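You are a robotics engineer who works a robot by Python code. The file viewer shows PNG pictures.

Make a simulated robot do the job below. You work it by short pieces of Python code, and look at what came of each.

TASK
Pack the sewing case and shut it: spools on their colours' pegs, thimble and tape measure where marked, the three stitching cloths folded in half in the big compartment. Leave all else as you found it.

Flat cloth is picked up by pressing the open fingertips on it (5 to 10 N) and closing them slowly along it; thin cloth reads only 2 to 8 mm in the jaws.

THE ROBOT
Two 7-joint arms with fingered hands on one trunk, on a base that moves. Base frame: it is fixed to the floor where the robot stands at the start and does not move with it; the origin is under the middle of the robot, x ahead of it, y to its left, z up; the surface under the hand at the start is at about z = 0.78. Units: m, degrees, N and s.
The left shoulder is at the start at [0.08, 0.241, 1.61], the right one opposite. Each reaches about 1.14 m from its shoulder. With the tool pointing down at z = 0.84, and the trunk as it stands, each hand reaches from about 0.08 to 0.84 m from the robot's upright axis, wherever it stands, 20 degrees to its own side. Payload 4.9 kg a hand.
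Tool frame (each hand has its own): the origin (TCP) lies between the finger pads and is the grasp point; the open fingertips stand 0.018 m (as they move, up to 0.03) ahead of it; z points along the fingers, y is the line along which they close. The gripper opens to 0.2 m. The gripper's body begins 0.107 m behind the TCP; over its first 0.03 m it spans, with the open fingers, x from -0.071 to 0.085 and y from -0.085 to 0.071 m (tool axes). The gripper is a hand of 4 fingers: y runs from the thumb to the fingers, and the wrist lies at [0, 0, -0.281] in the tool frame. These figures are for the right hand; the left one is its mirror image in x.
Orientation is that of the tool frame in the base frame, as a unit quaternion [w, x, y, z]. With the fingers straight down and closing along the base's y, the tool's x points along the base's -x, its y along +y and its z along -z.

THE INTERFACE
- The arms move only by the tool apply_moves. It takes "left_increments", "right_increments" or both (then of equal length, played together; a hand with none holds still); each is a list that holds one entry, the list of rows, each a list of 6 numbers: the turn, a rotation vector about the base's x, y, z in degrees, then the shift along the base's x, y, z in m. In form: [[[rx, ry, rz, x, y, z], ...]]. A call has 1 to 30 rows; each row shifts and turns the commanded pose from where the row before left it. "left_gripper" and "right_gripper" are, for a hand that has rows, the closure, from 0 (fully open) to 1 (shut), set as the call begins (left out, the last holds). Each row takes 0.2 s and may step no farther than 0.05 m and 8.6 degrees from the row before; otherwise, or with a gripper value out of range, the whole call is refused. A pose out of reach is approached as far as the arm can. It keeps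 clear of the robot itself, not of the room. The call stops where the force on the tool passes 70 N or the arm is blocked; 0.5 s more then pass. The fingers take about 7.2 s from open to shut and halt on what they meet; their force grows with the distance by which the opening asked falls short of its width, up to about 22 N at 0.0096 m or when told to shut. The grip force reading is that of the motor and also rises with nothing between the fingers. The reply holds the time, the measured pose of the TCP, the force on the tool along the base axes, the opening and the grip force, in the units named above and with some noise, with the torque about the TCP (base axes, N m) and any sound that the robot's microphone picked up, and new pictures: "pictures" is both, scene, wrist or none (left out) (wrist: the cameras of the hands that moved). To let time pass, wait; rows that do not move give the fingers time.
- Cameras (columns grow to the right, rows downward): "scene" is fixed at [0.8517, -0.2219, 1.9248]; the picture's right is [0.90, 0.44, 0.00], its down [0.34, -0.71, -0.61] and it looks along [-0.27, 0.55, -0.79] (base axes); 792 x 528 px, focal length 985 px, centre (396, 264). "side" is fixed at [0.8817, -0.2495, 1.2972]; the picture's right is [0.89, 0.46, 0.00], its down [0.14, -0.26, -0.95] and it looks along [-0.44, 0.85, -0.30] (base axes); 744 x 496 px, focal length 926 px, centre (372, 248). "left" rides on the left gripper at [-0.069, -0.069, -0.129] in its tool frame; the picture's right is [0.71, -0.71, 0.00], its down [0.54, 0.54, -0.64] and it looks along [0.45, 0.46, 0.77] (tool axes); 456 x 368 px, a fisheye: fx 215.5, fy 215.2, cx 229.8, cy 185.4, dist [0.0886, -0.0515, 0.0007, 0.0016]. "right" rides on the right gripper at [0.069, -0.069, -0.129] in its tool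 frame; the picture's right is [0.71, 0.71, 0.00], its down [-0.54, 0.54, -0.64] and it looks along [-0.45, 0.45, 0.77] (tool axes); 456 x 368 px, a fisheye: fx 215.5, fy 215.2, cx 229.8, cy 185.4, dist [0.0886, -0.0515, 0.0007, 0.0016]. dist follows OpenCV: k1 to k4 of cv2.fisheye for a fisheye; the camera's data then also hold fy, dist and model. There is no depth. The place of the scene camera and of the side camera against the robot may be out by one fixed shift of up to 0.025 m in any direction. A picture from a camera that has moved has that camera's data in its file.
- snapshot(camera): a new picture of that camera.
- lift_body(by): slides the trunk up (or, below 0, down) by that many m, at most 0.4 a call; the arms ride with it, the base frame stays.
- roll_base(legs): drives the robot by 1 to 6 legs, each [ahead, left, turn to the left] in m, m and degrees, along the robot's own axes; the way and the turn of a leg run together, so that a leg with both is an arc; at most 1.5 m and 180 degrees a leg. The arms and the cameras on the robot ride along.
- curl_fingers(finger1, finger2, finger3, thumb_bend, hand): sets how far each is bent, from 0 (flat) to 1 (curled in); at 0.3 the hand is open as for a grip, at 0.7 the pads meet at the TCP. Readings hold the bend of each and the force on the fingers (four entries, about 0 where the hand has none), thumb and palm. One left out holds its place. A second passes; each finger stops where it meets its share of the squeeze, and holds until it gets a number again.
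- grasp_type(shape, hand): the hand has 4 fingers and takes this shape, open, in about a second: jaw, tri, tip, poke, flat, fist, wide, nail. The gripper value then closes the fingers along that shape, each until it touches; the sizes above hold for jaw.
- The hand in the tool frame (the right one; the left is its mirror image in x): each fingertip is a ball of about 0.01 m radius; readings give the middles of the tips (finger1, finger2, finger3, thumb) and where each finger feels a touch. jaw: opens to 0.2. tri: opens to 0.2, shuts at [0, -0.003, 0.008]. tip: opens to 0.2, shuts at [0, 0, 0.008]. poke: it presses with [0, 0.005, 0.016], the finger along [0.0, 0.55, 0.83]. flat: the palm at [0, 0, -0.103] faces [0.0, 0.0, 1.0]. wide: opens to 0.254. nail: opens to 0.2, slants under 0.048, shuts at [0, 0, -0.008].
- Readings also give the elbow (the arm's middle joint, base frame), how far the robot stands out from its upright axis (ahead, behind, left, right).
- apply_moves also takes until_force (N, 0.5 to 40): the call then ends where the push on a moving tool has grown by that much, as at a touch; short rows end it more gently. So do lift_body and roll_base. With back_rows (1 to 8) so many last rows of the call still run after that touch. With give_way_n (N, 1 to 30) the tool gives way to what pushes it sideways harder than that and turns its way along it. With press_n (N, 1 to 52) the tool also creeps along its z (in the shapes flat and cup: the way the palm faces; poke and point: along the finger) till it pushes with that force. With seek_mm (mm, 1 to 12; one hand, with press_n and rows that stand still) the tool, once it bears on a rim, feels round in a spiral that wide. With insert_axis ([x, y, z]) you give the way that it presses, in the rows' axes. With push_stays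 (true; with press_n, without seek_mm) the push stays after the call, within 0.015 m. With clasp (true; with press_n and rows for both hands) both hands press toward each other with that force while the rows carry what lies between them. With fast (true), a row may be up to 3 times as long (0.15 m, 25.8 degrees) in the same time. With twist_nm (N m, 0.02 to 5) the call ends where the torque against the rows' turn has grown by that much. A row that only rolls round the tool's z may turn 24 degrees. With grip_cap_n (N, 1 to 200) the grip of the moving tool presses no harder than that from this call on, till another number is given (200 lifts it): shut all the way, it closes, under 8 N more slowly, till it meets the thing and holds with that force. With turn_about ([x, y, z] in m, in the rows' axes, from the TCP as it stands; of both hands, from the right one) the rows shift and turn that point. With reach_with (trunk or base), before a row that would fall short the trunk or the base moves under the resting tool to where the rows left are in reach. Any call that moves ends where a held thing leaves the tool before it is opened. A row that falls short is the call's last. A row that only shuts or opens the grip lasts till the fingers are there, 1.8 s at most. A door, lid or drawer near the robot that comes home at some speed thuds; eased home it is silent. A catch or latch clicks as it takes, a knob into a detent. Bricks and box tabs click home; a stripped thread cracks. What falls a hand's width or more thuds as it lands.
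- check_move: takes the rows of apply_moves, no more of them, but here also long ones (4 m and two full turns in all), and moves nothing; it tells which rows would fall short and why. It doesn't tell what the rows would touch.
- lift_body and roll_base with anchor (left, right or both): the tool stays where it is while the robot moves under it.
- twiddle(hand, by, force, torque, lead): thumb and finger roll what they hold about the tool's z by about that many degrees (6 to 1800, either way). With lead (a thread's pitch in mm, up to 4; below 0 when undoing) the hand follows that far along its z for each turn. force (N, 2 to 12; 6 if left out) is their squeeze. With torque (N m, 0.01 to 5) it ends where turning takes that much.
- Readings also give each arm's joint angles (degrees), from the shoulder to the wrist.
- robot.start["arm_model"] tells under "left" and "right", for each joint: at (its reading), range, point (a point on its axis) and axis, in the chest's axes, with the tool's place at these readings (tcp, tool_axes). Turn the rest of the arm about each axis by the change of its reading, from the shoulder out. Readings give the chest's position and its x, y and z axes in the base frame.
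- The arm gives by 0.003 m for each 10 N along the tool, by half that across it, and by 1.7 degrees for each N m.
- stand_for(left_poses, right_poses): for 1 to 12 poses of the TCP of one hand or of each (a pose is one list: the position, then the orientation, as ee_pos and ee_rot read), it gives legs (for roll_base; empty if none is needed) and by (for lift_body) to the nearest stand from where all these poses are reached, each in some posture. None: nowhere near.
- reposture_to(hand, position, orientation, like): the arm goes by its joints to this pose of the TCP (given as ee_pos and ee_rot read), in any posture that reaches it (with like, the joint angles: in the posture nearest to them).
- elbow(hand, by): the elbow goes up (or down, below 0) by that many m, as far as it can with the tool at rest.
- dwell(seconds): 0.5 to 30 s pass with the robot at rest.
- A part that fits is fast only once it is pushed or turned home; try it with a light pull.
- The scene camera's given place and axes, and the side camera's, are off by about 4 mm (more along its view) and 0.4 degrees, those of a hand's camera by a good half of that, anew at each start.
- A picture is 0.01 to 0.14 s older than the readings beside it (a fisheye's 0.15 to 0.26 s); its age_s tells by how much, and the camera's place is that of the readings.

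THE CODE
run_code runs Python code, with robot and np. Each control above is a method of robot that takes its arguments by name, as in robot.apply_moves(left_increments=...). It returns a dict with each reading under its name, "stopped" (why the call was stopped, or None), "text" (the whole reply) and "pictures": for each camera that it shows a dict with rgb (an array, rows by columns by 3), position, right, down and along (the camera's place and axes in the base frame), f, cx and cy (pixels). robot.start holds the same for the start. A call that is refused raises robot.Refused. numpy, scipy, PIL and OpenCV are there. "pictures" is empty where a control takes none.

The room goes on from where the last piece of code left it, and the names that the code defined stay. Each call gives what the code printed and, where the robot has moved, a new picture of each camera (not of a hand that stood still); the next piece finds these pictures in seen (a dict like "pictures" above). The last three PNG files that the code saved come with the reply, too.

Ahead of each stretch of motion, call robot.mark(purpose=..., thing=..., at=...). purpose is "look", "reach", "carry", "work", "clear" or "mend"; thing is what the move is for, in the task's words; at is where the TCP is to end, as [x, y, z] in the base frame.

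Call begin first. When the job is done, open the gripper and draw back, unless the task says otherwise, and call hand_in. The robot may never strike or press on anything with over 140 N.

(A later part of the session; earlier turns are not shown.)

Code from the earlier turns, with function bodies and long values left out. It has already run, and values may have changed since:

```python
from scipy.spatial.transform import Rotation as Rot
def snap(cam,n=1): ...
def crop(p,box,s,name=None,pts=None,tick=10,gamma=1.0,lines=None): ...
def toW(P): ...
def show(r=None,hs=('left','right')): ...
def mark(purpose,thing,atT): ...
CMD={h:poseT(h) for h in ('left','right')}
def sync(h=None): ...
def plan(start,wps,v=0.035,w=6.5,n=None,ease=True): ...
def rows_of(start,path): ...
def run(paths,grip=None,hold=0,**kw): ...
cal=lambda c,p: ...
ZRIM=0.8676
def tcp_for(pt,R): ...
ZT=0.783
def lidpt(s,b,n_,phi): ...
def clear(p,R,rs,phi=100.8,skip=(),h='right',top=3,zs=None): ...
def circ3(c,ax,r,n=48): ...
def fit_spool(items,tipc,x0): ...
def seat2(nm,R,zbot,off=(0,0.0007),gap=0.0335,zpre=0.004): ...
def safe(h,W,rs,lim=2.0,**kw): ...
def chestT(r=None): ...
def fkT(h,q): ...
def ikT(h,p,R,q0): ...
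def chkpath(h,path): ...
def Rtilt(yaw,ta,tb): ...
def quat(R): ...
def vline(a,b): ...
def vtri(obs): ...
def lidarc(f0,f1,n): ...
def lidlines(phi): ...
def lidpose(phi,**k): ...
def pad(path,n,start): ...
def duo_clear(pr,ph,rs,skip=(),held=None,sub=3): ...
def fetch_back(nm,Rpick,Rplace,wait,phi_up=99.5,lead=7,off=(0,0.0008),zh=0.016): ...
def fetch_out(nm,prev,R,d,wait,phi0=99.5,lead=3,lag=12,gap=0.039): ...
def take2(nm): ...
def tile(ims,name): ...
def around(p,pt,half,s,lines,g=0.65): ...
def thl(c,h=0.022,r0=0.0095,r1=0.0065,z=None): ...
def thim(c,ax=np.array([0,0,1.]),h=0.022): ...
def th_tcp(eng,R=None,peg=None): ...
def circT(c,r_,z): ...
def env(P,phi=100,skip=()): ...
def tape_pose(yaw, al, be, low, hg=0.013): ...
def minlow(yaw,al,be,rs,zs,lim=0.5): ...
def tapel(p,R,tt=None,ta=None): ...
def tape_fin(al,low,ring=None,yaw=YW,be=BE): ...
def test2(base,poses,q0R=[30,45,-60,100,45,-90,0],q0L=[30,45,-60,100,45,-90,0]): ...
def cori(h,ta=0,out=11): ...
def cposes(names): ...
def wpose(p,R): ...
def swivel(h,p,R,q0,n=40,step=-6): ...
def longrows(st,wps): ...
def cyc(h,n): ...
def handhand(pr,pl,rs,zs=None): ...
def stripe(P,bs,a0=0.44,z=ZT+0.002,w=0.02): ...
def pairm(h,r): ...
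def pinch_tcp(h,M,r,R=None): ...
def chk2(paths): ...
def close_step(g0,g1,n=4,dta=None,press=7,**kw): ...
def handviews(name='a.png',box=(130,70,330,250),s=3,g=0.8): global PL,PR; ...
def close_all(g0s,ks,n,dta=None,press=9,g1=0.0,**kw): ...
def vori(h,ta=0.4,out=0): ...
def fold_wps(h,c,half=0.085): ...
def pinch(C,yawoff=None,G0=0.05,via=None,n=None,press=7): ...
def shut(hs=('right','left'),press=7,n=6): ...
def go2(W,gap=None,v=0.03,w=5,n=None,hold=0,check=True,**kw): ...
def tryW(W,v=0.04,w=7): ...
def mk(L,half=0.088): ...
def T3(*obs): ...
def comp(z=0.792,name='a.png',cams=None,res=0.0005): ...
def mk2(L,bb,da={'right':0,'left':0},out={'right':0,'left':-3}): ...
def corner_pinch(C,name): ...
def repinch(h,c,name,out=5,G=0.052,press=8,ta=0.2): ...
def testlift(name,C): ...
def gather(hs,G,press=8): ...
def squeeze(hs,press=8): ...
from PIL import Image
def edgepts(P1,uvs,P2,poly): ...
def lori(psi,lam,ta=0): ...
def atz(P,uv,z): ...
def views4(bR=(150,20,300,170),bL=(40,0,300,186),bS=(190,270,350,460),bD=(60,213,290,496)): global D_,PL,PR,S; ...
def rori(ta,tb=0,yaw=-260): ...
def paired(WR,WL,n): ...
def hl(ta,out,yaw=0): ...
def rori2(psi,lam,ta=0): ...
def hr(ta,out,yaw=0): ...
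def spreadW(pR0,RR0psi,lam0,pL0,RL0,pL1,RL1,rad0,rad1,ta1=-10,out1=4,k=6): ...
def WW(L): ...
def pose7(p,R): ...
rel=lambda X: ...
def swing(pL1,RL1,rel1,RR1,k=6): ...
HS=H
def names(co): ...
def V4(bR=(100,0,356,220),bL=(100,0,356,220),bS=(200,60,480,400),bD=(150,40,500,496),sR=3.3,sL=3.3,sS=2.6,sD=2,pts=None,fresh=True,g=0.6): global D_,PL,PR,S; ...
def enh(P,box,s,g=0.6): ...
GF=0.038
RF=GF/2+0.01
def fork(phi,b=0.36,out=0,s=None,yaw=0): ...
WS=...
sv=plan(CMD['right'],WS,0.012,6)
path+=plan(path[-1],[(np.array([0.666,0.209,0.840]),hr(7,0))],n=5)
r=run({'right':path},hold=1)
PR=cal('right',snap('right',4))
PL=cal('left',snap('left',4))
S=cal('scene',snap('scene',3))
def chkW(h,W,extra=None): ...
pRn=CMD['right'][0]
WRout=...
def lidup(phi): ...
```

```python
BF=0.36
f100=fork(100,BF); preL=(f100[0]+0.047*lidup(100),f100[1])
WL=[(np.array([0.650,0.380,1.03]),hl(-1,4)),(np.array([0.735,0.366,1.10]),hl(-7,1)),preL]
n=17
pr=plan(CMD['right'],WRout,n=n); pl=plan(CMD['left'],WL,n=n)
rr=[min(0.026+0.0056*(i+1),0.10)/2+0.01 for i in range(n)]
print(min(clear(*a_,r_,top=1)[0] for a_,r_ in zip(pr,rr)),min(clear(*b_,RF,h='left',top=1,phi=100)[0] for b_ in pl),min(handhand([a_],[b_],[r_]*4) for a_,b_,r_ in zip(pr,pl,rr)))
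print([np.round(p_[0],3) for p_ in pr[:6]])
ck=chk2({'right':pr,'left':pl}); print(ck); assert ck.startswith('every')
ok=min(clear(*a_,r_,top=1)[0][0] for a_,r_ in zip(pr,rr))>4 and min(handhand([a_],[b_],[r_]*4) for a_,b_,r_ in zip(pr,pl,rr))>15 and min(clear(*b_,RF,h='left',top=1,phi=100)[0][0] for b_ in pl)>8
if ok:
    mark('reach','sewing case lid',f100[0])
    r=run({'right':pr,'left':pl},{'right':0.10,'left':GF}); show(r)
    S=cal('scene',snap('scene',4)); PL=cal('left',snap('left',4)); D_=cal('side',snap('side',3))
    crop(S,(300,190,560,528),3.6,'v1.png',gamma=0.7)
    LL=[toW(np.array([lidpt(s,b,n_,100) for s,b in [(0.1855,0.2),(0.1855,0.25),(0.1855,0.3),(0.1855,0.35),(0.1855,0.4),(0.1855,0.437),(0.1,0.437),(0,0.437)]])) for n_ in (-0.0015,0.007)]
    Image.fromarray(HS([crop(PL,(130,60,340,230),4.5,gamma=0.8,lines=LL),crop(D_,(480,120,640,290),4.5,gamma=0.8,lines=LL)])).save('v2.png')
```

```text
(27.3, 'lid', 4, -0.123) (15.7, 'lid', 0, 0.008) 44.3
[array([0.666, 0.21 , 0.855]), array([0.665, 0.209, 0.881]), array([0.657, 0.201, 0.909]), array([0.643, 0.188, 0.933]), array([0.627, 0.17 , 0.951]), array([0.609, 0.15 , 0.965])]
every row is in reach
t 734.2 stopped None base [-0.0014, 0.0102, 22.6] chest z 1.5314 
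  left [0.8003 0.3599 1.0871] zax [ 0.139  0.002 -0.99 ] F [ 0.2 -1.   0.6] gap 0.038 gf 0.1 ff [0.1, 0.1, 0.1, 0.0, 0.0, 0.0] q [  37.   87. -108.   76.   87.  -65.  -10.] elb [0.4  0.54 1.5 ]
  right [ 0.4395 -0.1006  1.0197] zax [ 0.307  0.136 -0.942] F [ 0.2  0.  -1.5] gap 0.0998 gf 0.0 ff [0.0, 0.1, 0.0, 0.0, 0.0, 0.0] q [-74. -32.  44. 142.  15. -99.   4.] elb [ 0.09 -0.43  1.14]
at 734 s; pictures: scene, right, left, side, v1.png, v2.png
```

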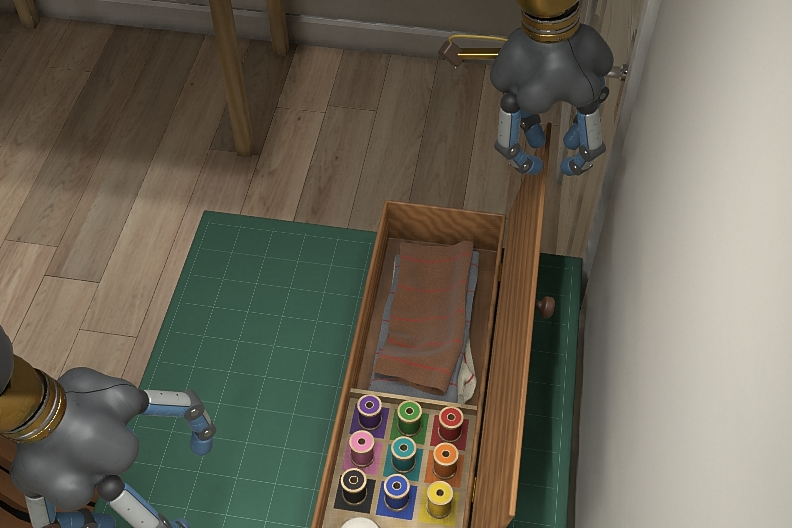

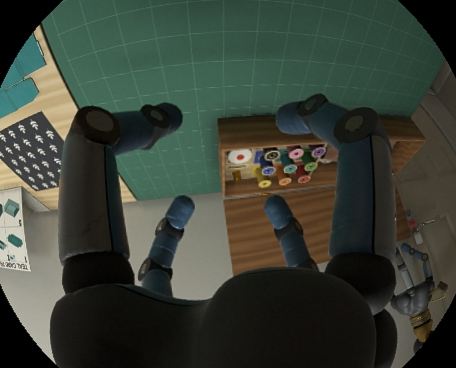

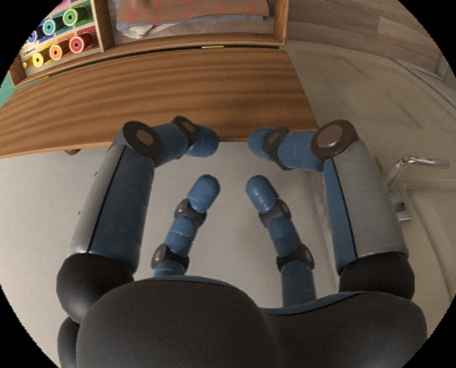

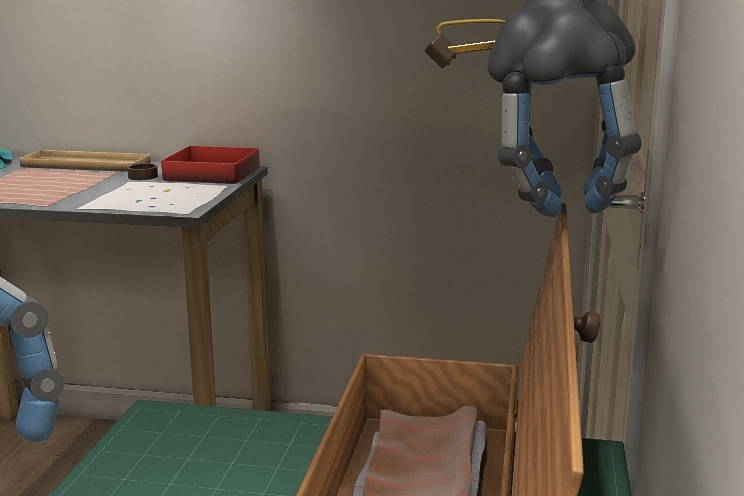

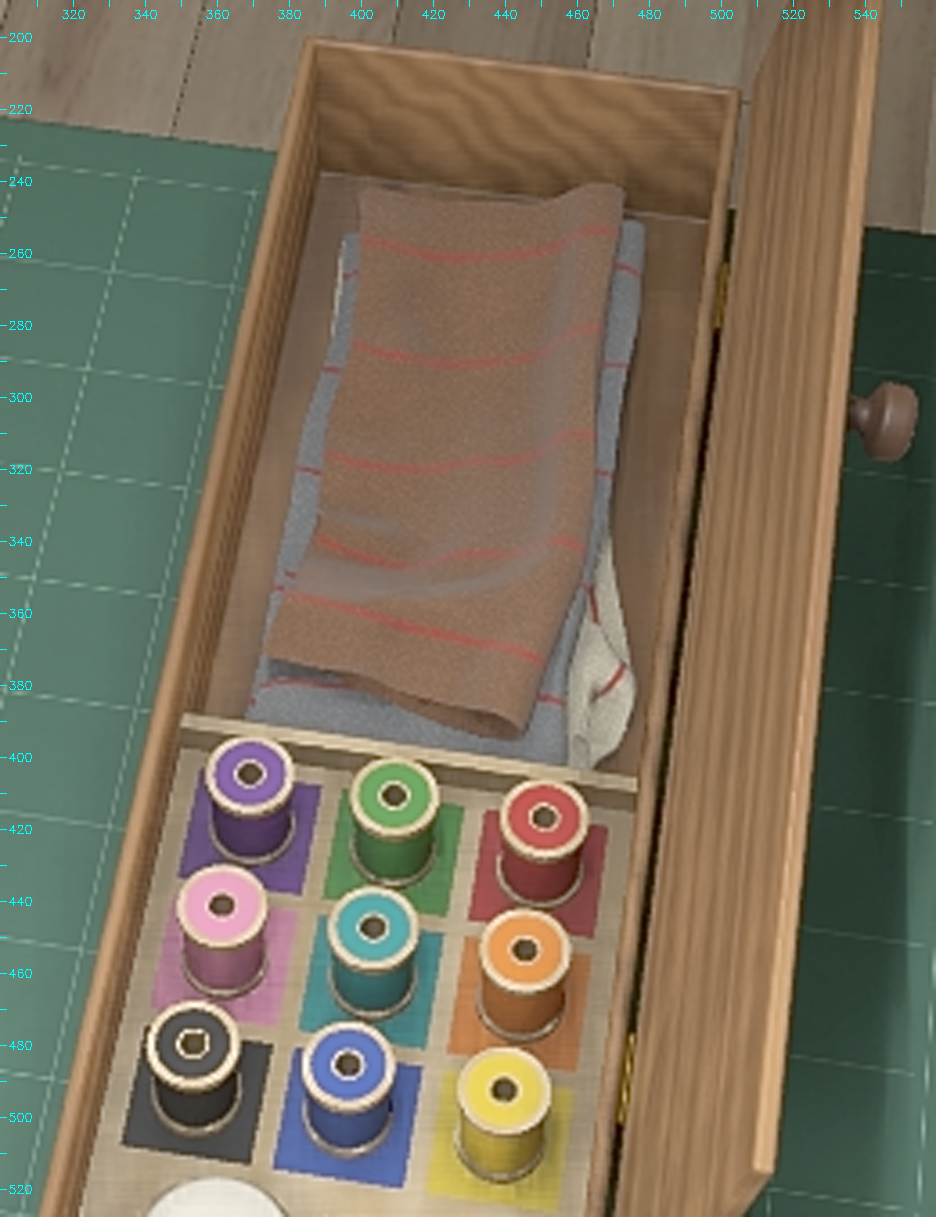

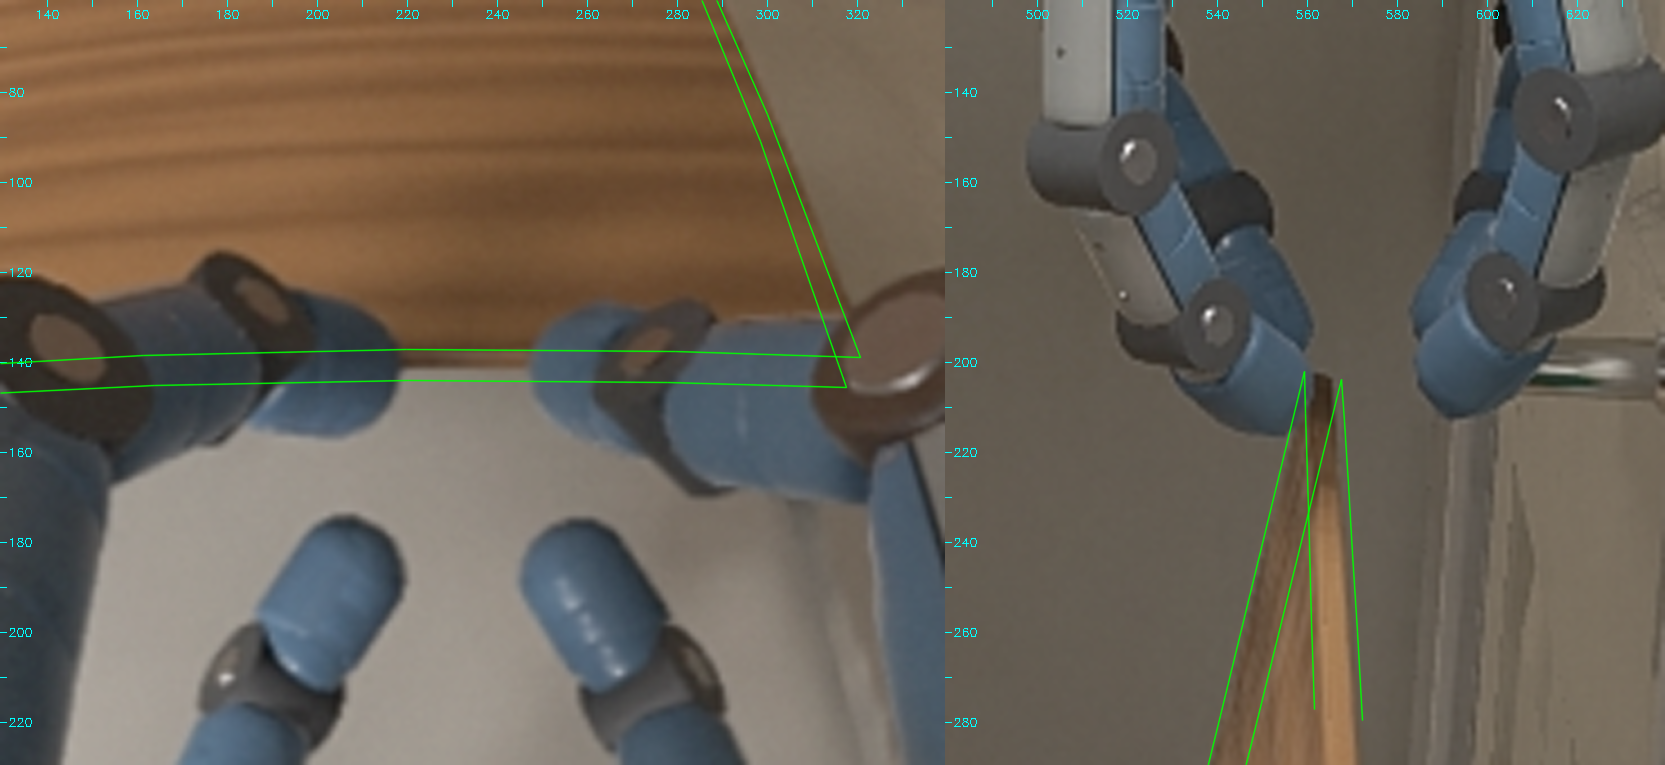

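```python
GF=0.035; RF=GF/2+0.01; HF=RF/np.sqrt(2)
def fork(phi,b=BF,out=0,s=None,yaw=0):
    psi=np.interp(phi,[0,15,100],[33,36,82]); R=Rot.from_rotvec([0,np.radians(psi-90),0])*hl(0,out,yaw)
    sn=np.interp(phi,[0,5,12,30,100],[0.189,0.187,0.175,0.170,0.161]) if s is None else s
    nn=-0.0005-0.0100-np.interp(phi,[0,75,100],[0,0,0.0055])
    low=lidpt(sn,b,nn,phi); up=np.array([np.sin(np.radians(psi)),0,np.cos(np.radians(psi))])
    return tcp_for(low+HF*up,R),R
sync()
down=plan(CMD['left'],[fork(100)],n=5)
n=22; wt=np.ones(n); wt[:6]=[0.35,0.55,0.65,0.7,0.8,0.9]; wt[-3:]=[0.8,0.55,0.3]
ph=100+(12-100)*np.cumsum(wt)/wt.sum(); arc=[fork(x) for x in ph]
print(np.round(ph))
print([clear(*a_,RF,h='left',phi=100,top=1) for a_ in down])
print(min(clear(*a_,RF,h='left',phi=x,top=1,skip=('lid',))[0] for a_,x in zip(arc,ph)))
ck=chk2({'left':down+arc}); print(ck); assert ck.startswith('every')
r=run({'left':down},{'left':GF}); show(r,('left',))
if not r['stopped'] and max(r['left_finger forces'])<1.5:
    mark('work','sewing case lid (shut it)',fork(0)[0])
    r=run({'left':arc}); show(r,('left',))
PL=cal('left',snap('left',4)); D_=cal('side',snap('side',3))
def lidL(phi): return [toW(np.array([lidpt(s,b,n_,phi) for s,b in [(0.1855,0.2),(0.1855,0.25),(0.1855,0.3),(0.1855,0.33),(0.1855,0.36),(0.1855,0.39),(0.1855,0.437),(0.1,0.437),(0,0.437)]])) for n_ in (0,0.005)]+[toW(np.array([[0.585,b,ZRIM] for b in np.linspace(0.2,0.435,9)]))]
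Image.fromarray(HS([crop(PL,(130,70,340,240),4.5,gamma=0.7,lines=lidL(12)),crop(D_,(270,270,430,440),4.5,gamma=0.7,lines=lidL(12))])).save('v2.png')
```

```text
[98. 96. 93. 89. 86. 81. 77. 72. 67. 62. 58. 53. 48. 43. 39. 34. 29. 25. 20. 16. 13. 12.]
[[(9.9, 'lid', 3, 0.008)], [(3.7, 'lid', 3, 0.008)], [(3.6, 'lid', 3, 0.008)], [(3.6, 'lid', 1, 0.008)], [(3.5, 'lid', 1, 0.008)]]
(18.5, 'front', 0, 0.008)
every row is in reach
t 735.7 stopped None base [-0.0014, 0.0102, 22.6] chest z 1.5315 
  left [0.791  0.3601 1.0436] zax [ 0.142  0.001 -0.99 ] F [0.1 0.4 0.7] gap 0.0351 gf 0.0 ff [0.0, 0.0, 0.1, 0.0, 0.1, 0.0] q [  37.   85. -111.   76.   84.  -62.   -9.] elb [0.4  0.54 1.48]
t 740.6 stopped None base [-0.0014, 0.0102, 22.6] chest z 1.5297 
  left [0.5921 0.3605 0.9179] zax [ 0.815  0.002 -0.579] F [-2.3 -2.1 -1. ] gap 0.0347 gf 0.1 ff [0.3, 0.1, 0.0, 0.0, 1.3, 0.1] q [  84.   56. -136.  112.  -22.  -44.   38.] elb [0.09 0.62 1.26]
at 741 s; pictures: scene, left, side, v2.png
```

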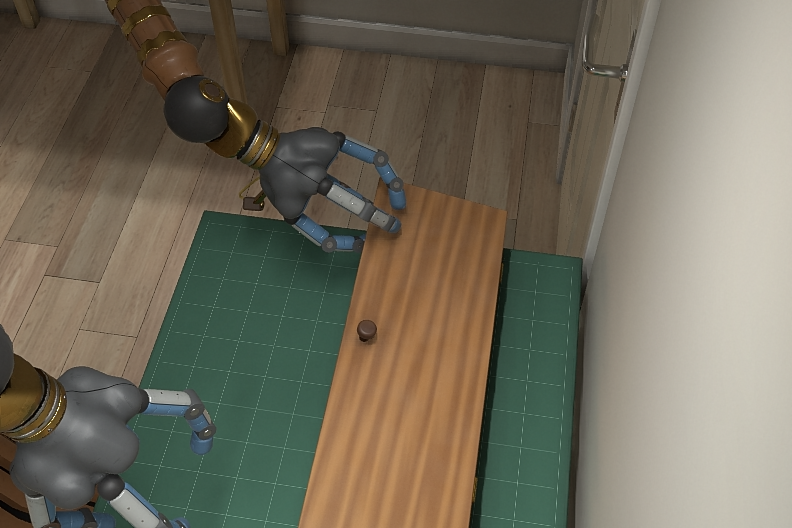

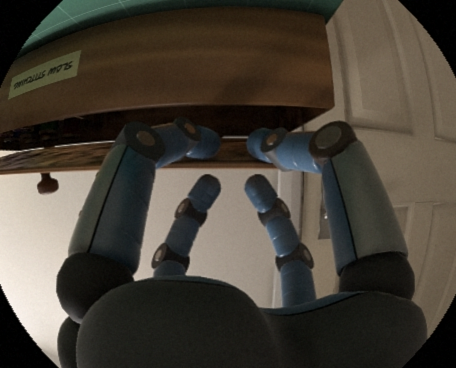

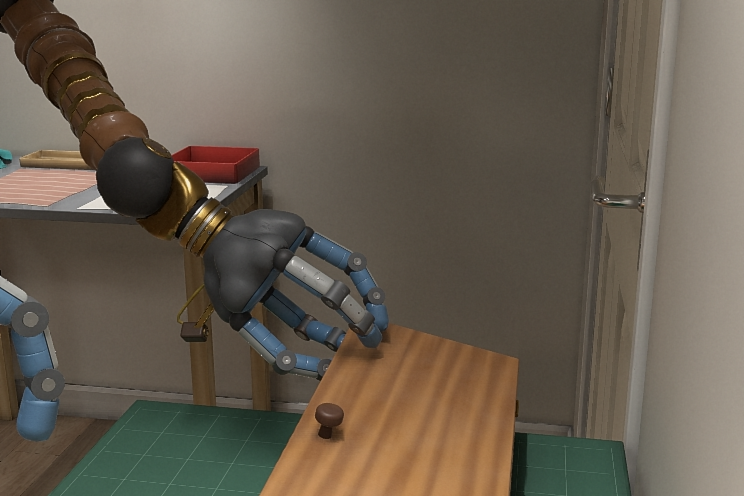

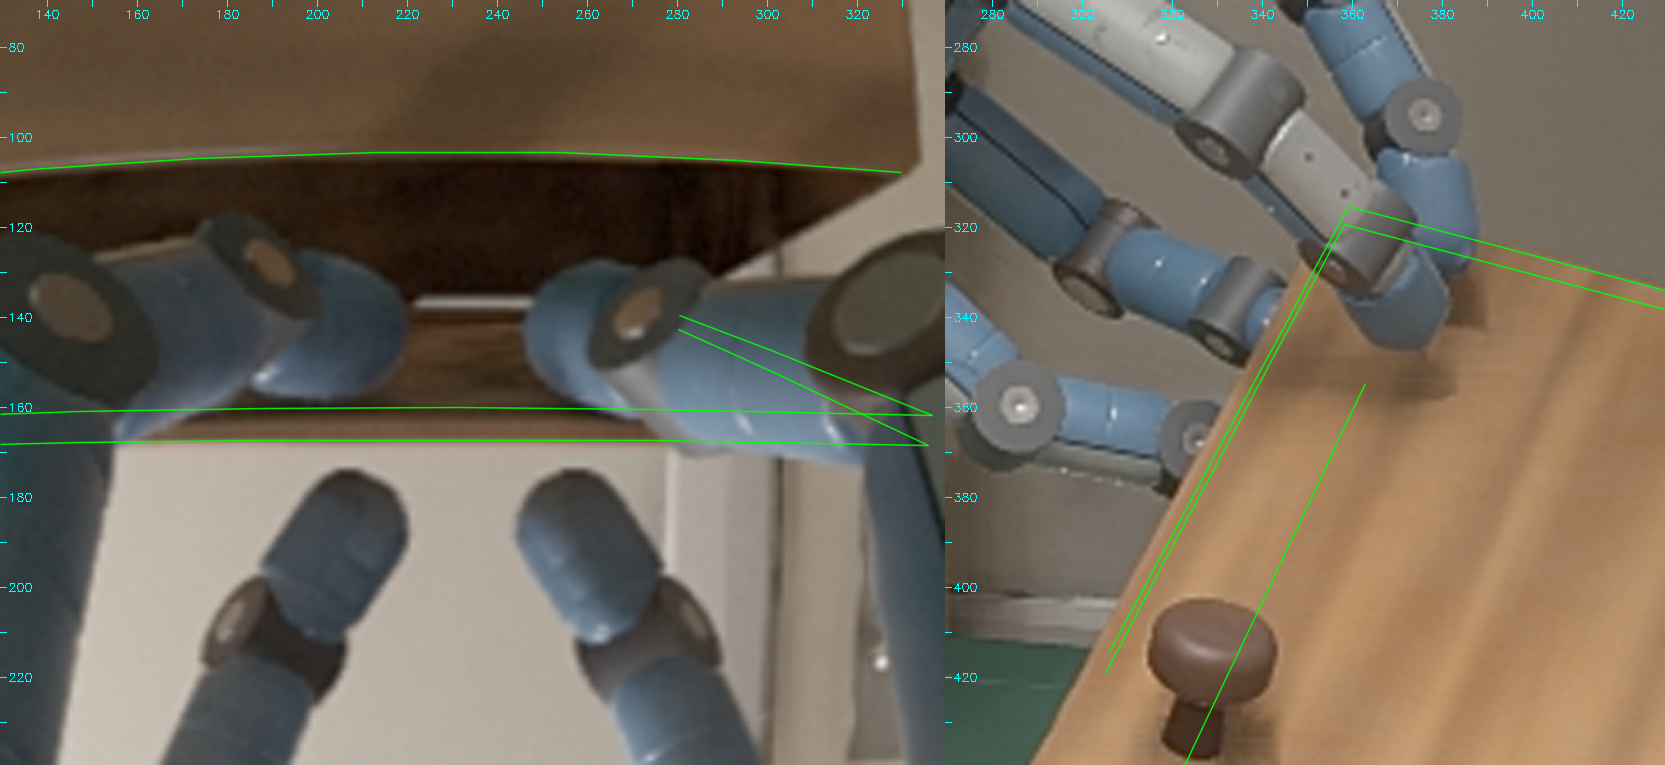

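```python
sync()
ph=[11.3,10,8.6,7.2,5.9,4.7,3.6,2.6,1.8,1.1,0.5,0.0,-0.5,-1.0,-1.3]
arc=[fork(x) for x in ph]
print([clear(*a_,RF,h='left',phi=max(x,0),top=1,skip=('lid',))[0][0] for a_,x in zip(arc,ph)])
ck=chk2({'left':arc}); print(ck); assert ck.startswith('every')
r=run({'left':arc}); show(r,('left',)); print(r['text'][:300])
PL=cal('left',snap('left',4)); D_=cal('side',snap('side',3))
Image.fromarray(HS([crop(PL,(130,70,380,240),4.2,gamma=0.7),crop(D_,(270,300,430,460),4.5,gamma=0.7,lines=lidL(0))])).save('v2.png')
```

```text
[16.6, 13.1, 9.5, 6.5, 4.5, 3.3, 2.1, 1.8, 2.0, 2.2, 2.4, 2.5, 2.4, 2.3, 2.2]
every row is in reach
t 744.3 stopped None base [-0.0013, 0.0102, 22.6] chest z 1.5296 
  left [0.5752 0.3588 0.8754] zax [ 0.838 -0.003 -0.545] F [-5.4 -3.3  0.4] gap 0.0359 gf 0.0 ff [3.8, 0.0, 0.0, 0.1, 0.0, 0.1] q [  89.   51. -140.  106.  -32.  -38.   42.] elb [0.05 0.59 1.22]
time_s: 744.3
left_ee_pos: [0.4478, 0.5089, 0.8754]
left_ee_rot: [0.119, 0.754, 0.452, 0.462]
left_contact_force: [-4.2, -4.7, 0.4]
left_torque: [0.39, 0.0, 0.36]
left_finger_gap: 0.0359
left_gripper_force: 0.0
left_shape: jaw
left_bend: [0.62, 0.63, 0.63, 0.63]
left_finger forces: [3.8, 0.0, 0.0, 0
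at 744 s; pictures: scene, left, side, v2.png
```

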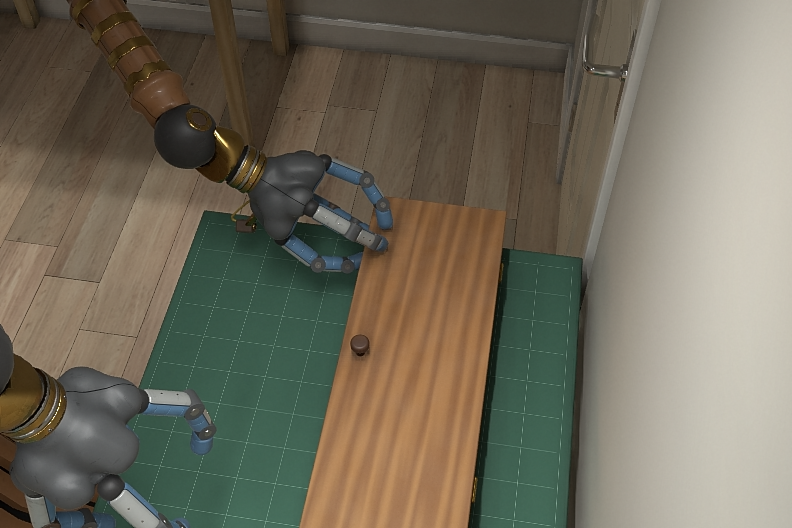

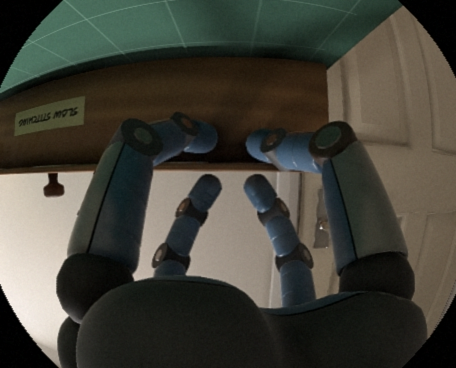

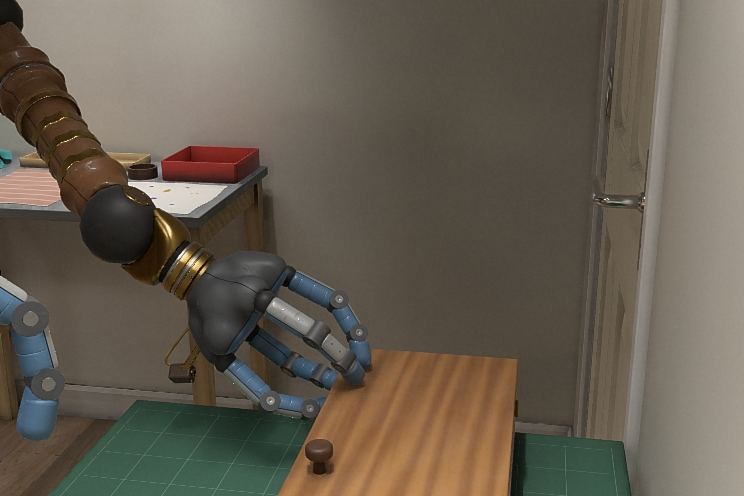

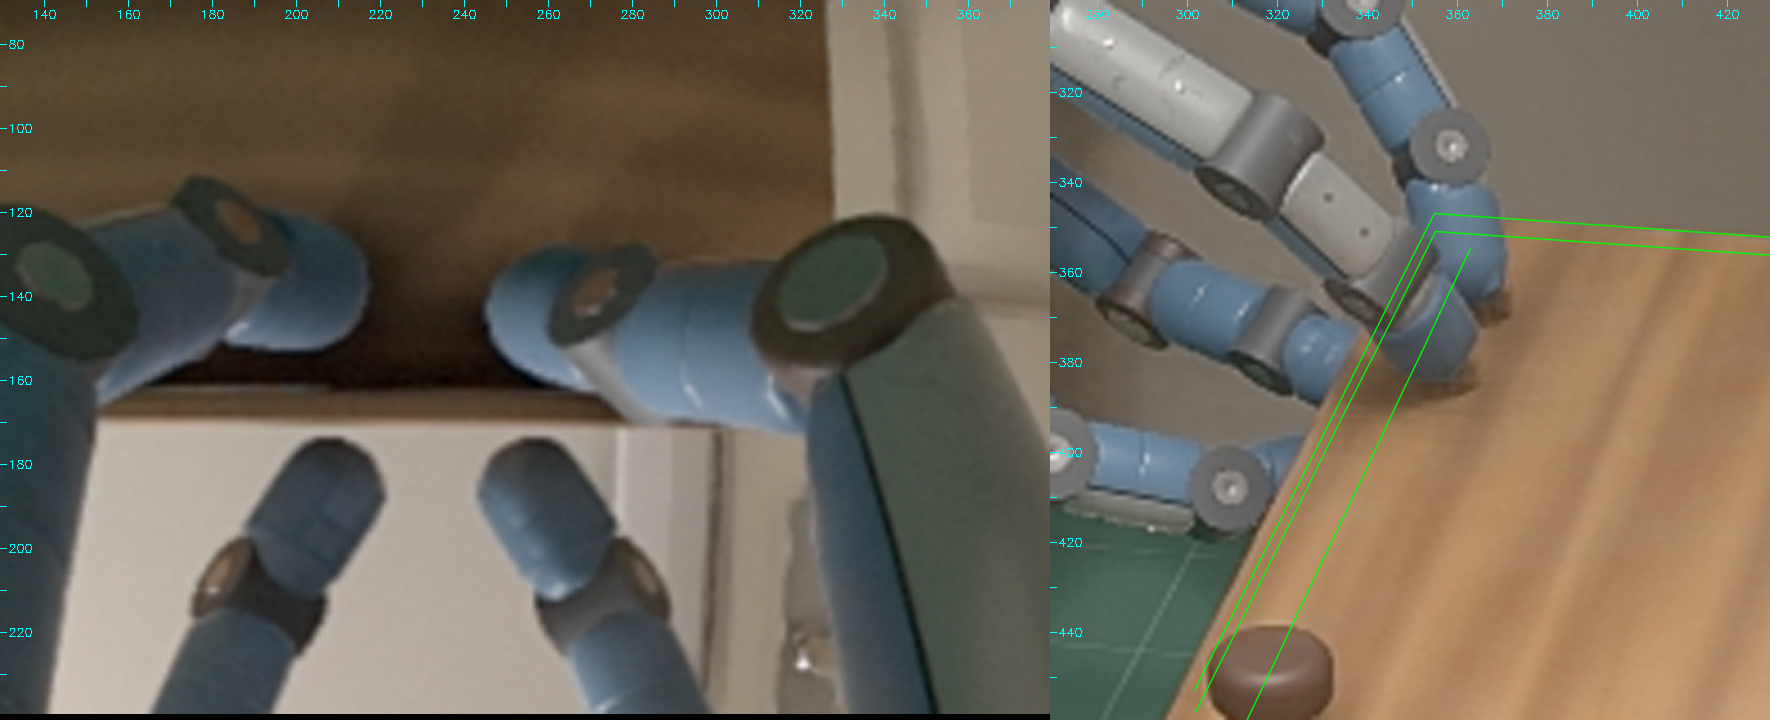

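```python
sync(); p0,R0=CMD['left']
W=[(p0+[-0.035,0,0.001],R0),(p0+[-0.075,0.005,0.04],hl(-48,2)),(np.array([0.46,0.40,1.02]),hl(-25,8))]
path=plan(CMD['left'],W,n=13)
rr=[min(0.036+0.0056*(i+1),0.10)/2+0.01 for i in range(13)]
print([clear(*a_,r_,h='left',phi=0,top=1)[0] for a_,r_ in zip(path,rr)][:6])
ck=chk2({'left':path}); print(ck); assert ck.startswith('every')
mark('clear','sewing case lid',W[-1][0])
r=run({'left':path},{'left':0.10}); show(r)
print([l for l in r['text'].split('\n') if 'sound' in l.lower()])
S=cal('scene',snap('scene',3)); D_=cal('side',snap('side',3)); PR=cal('right',snap('right',3)); PL=cal('left',snap('left',3))
box=[toW(np.array([[0.585,b,z] for b in np.linspace(-0.091,0.435,15)])) for z in (ZRIM,ZT)]
Image.fromarray(HS([crop(PR,(190,90,440,220),4,gamma=0.6),crop(PL,(60,60,320,220),3.4,gamma=0.6)])).save('v1.png')
```

```text
[(1.3, 'lid', 2, 0.008), (4.9, 'lid', 2, 0.008), (19.2, 'lid', 2, 0.008), (36.7, 'lid', 2, 0.008), (54.0, 'lid', 2, 0.008), (69.4, 'lid', 2, 0.008)]
every row is in reach
t 747.4 stopped None base [-0.0014, 0.0102, 22.6] chest z 1.5295 
  left [0.4618 0.4009 1.0214] zax [ 0.421 -0.133 -0.897] F [-1.3 -1.9  0.7] gap 0.1006 gf 0.2 ff [0.0, 0.0, 0.0, 0.0, 0.0, 0.0] q [  75.   95. -137.  133.   28.  -38.   37.] elb [0.15 0.7  1.54]
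  right [ 0.4394 -0.1002  1.0204] zax [ 0.307  0.136 -0.942] F [-2.4 -2.4 -0.2] gap 0.0998 gf 0.1 ff [0.1, 0.0, 0.1, 0.0, 0.1, 0.0] q [-74. -32.  45. 142.  15. -99.   4.] elb [ 0.1  -0.43  1.13]
[]
at 747 s; pictures: scene, left, side, v1.png
```

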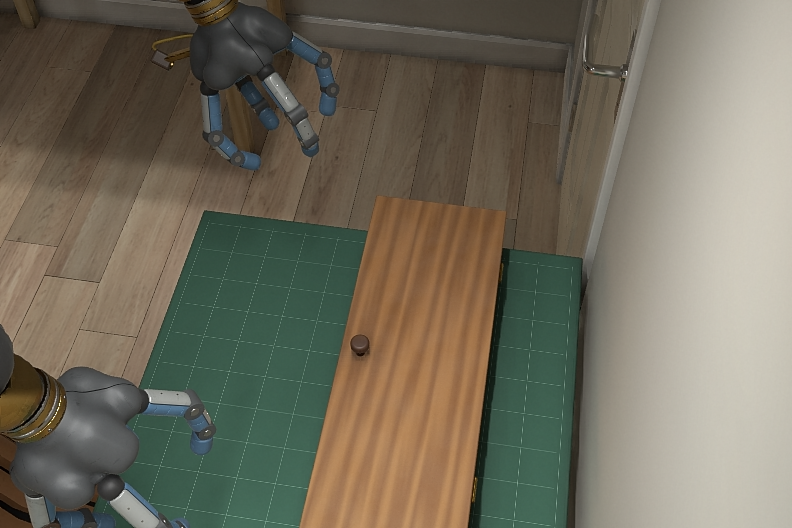

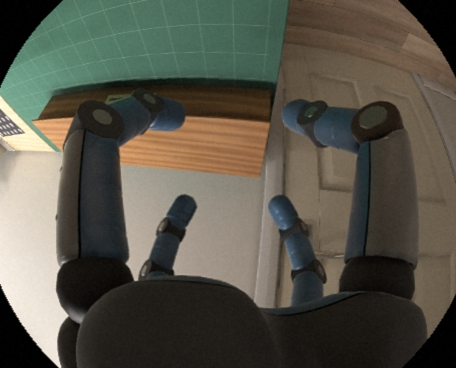

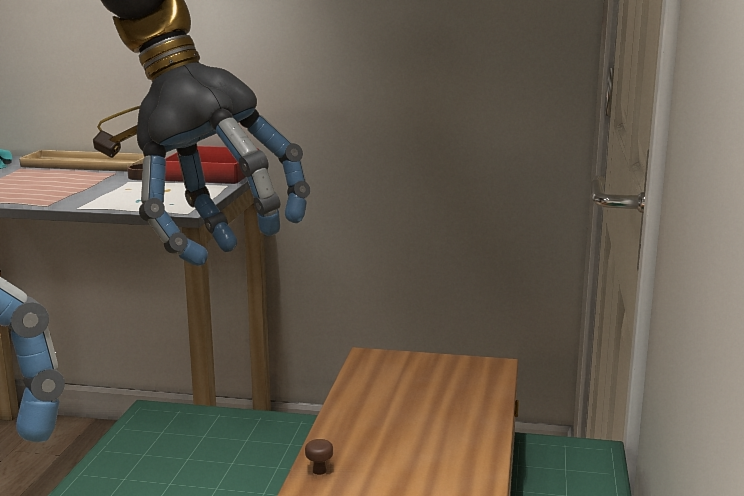

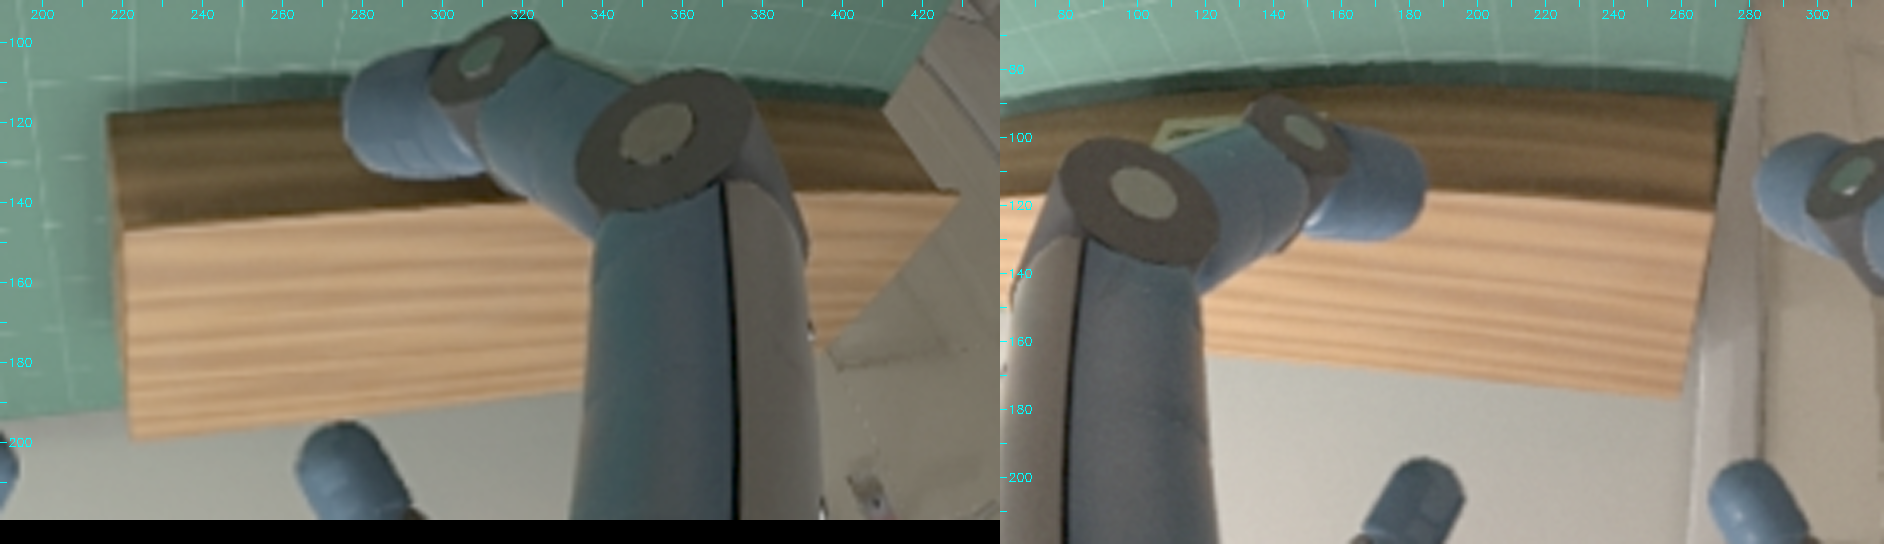

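```python
print('front-left'); T3((S,(377.6,196.2)),(D_,(351.2,347.8)),(PL,(269.8,121.8)))
print('back-left'); T3((S,(505.3,210.5)),(D_,(517,359.5)),(PL,(260,176.5)))
for nm,uv in (('front-right',(220.8,147)),('back-right',(222.3,199.3))): print(nm,np.round(atz(PR,uv,0.8745),4))
st=robot.start['pictures']
Image.fromarray(np.vstack([np.hstack([st['scene']['rgb'],S['rgb']]),np.pad(np.hstack([st['side']['rgb'],D_['rgb']]),((0,0),(0,96),(0,0)))])).save('v1.png')
```

```text
front-left
[0.5715 0.4371 0.8715] [[-1.4 -0.6]
 [ 0.4  2. ]
 [ 0.2  1.4]]
back-left
[0.7554 0.4391 0.8712] [[-0.2  0.2]
 [-0.8  1.7]
 [ 0.3  1. ]]
front-right [ 0.57   -0.0924  0.8745]
back-right [ 0.7517 -0.0917  0.8745]
at 747 s; pictures: v1.png
```

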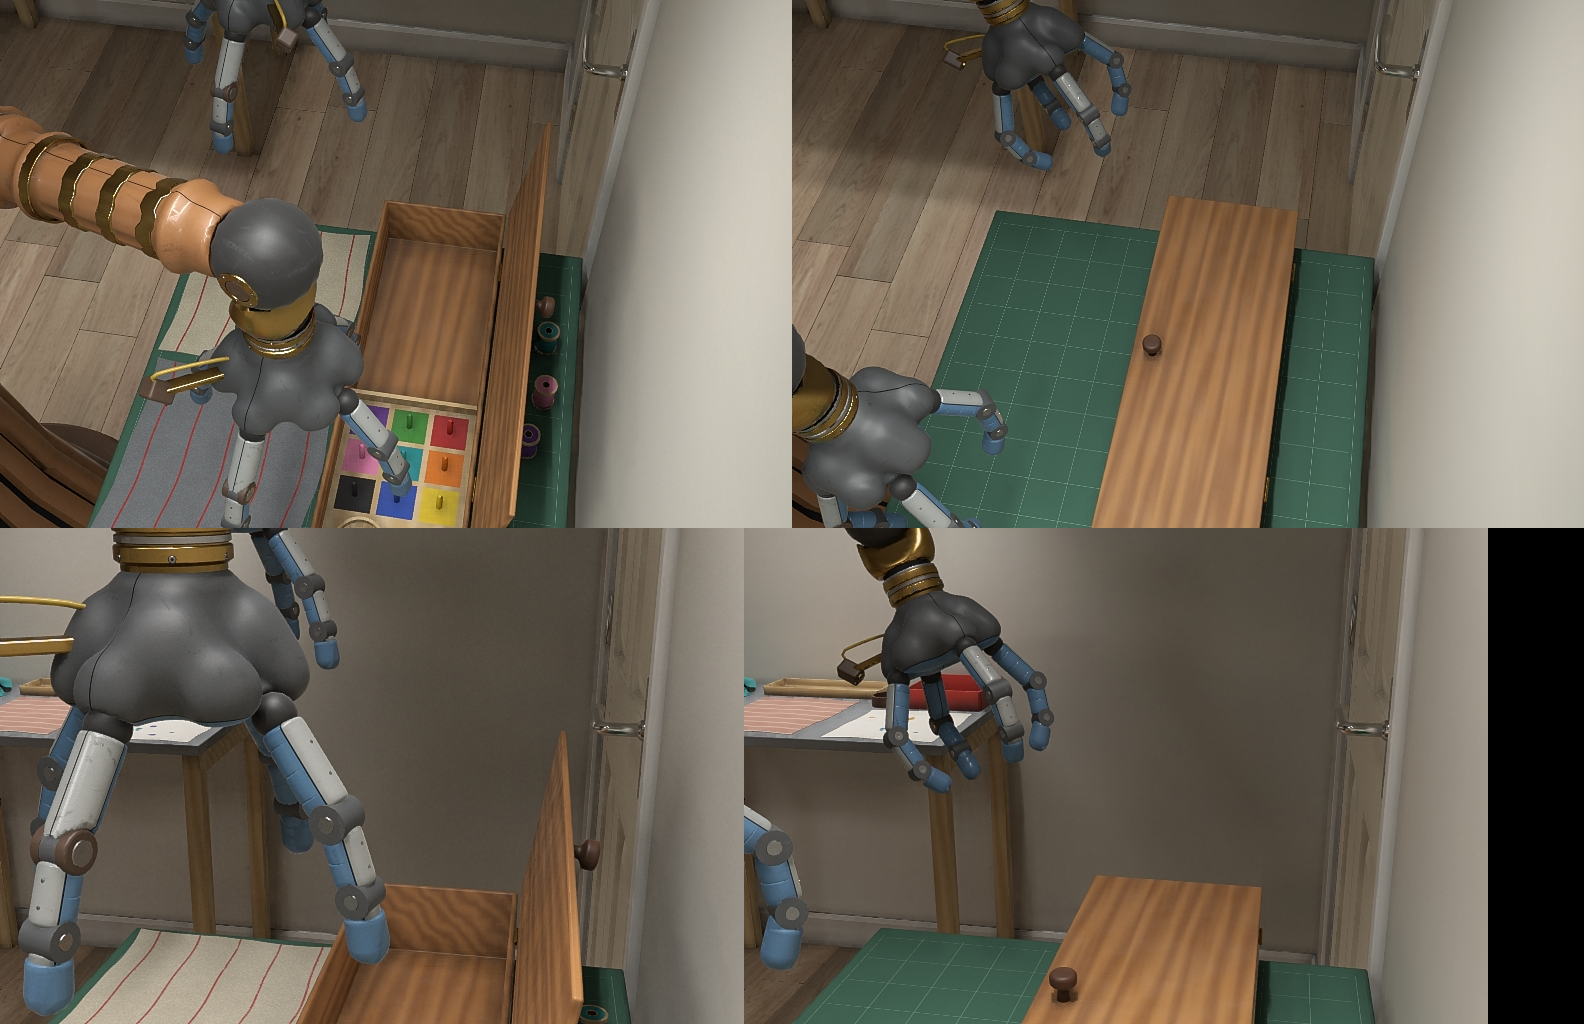

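Request:
hand_in()

```text
Handed in.
```

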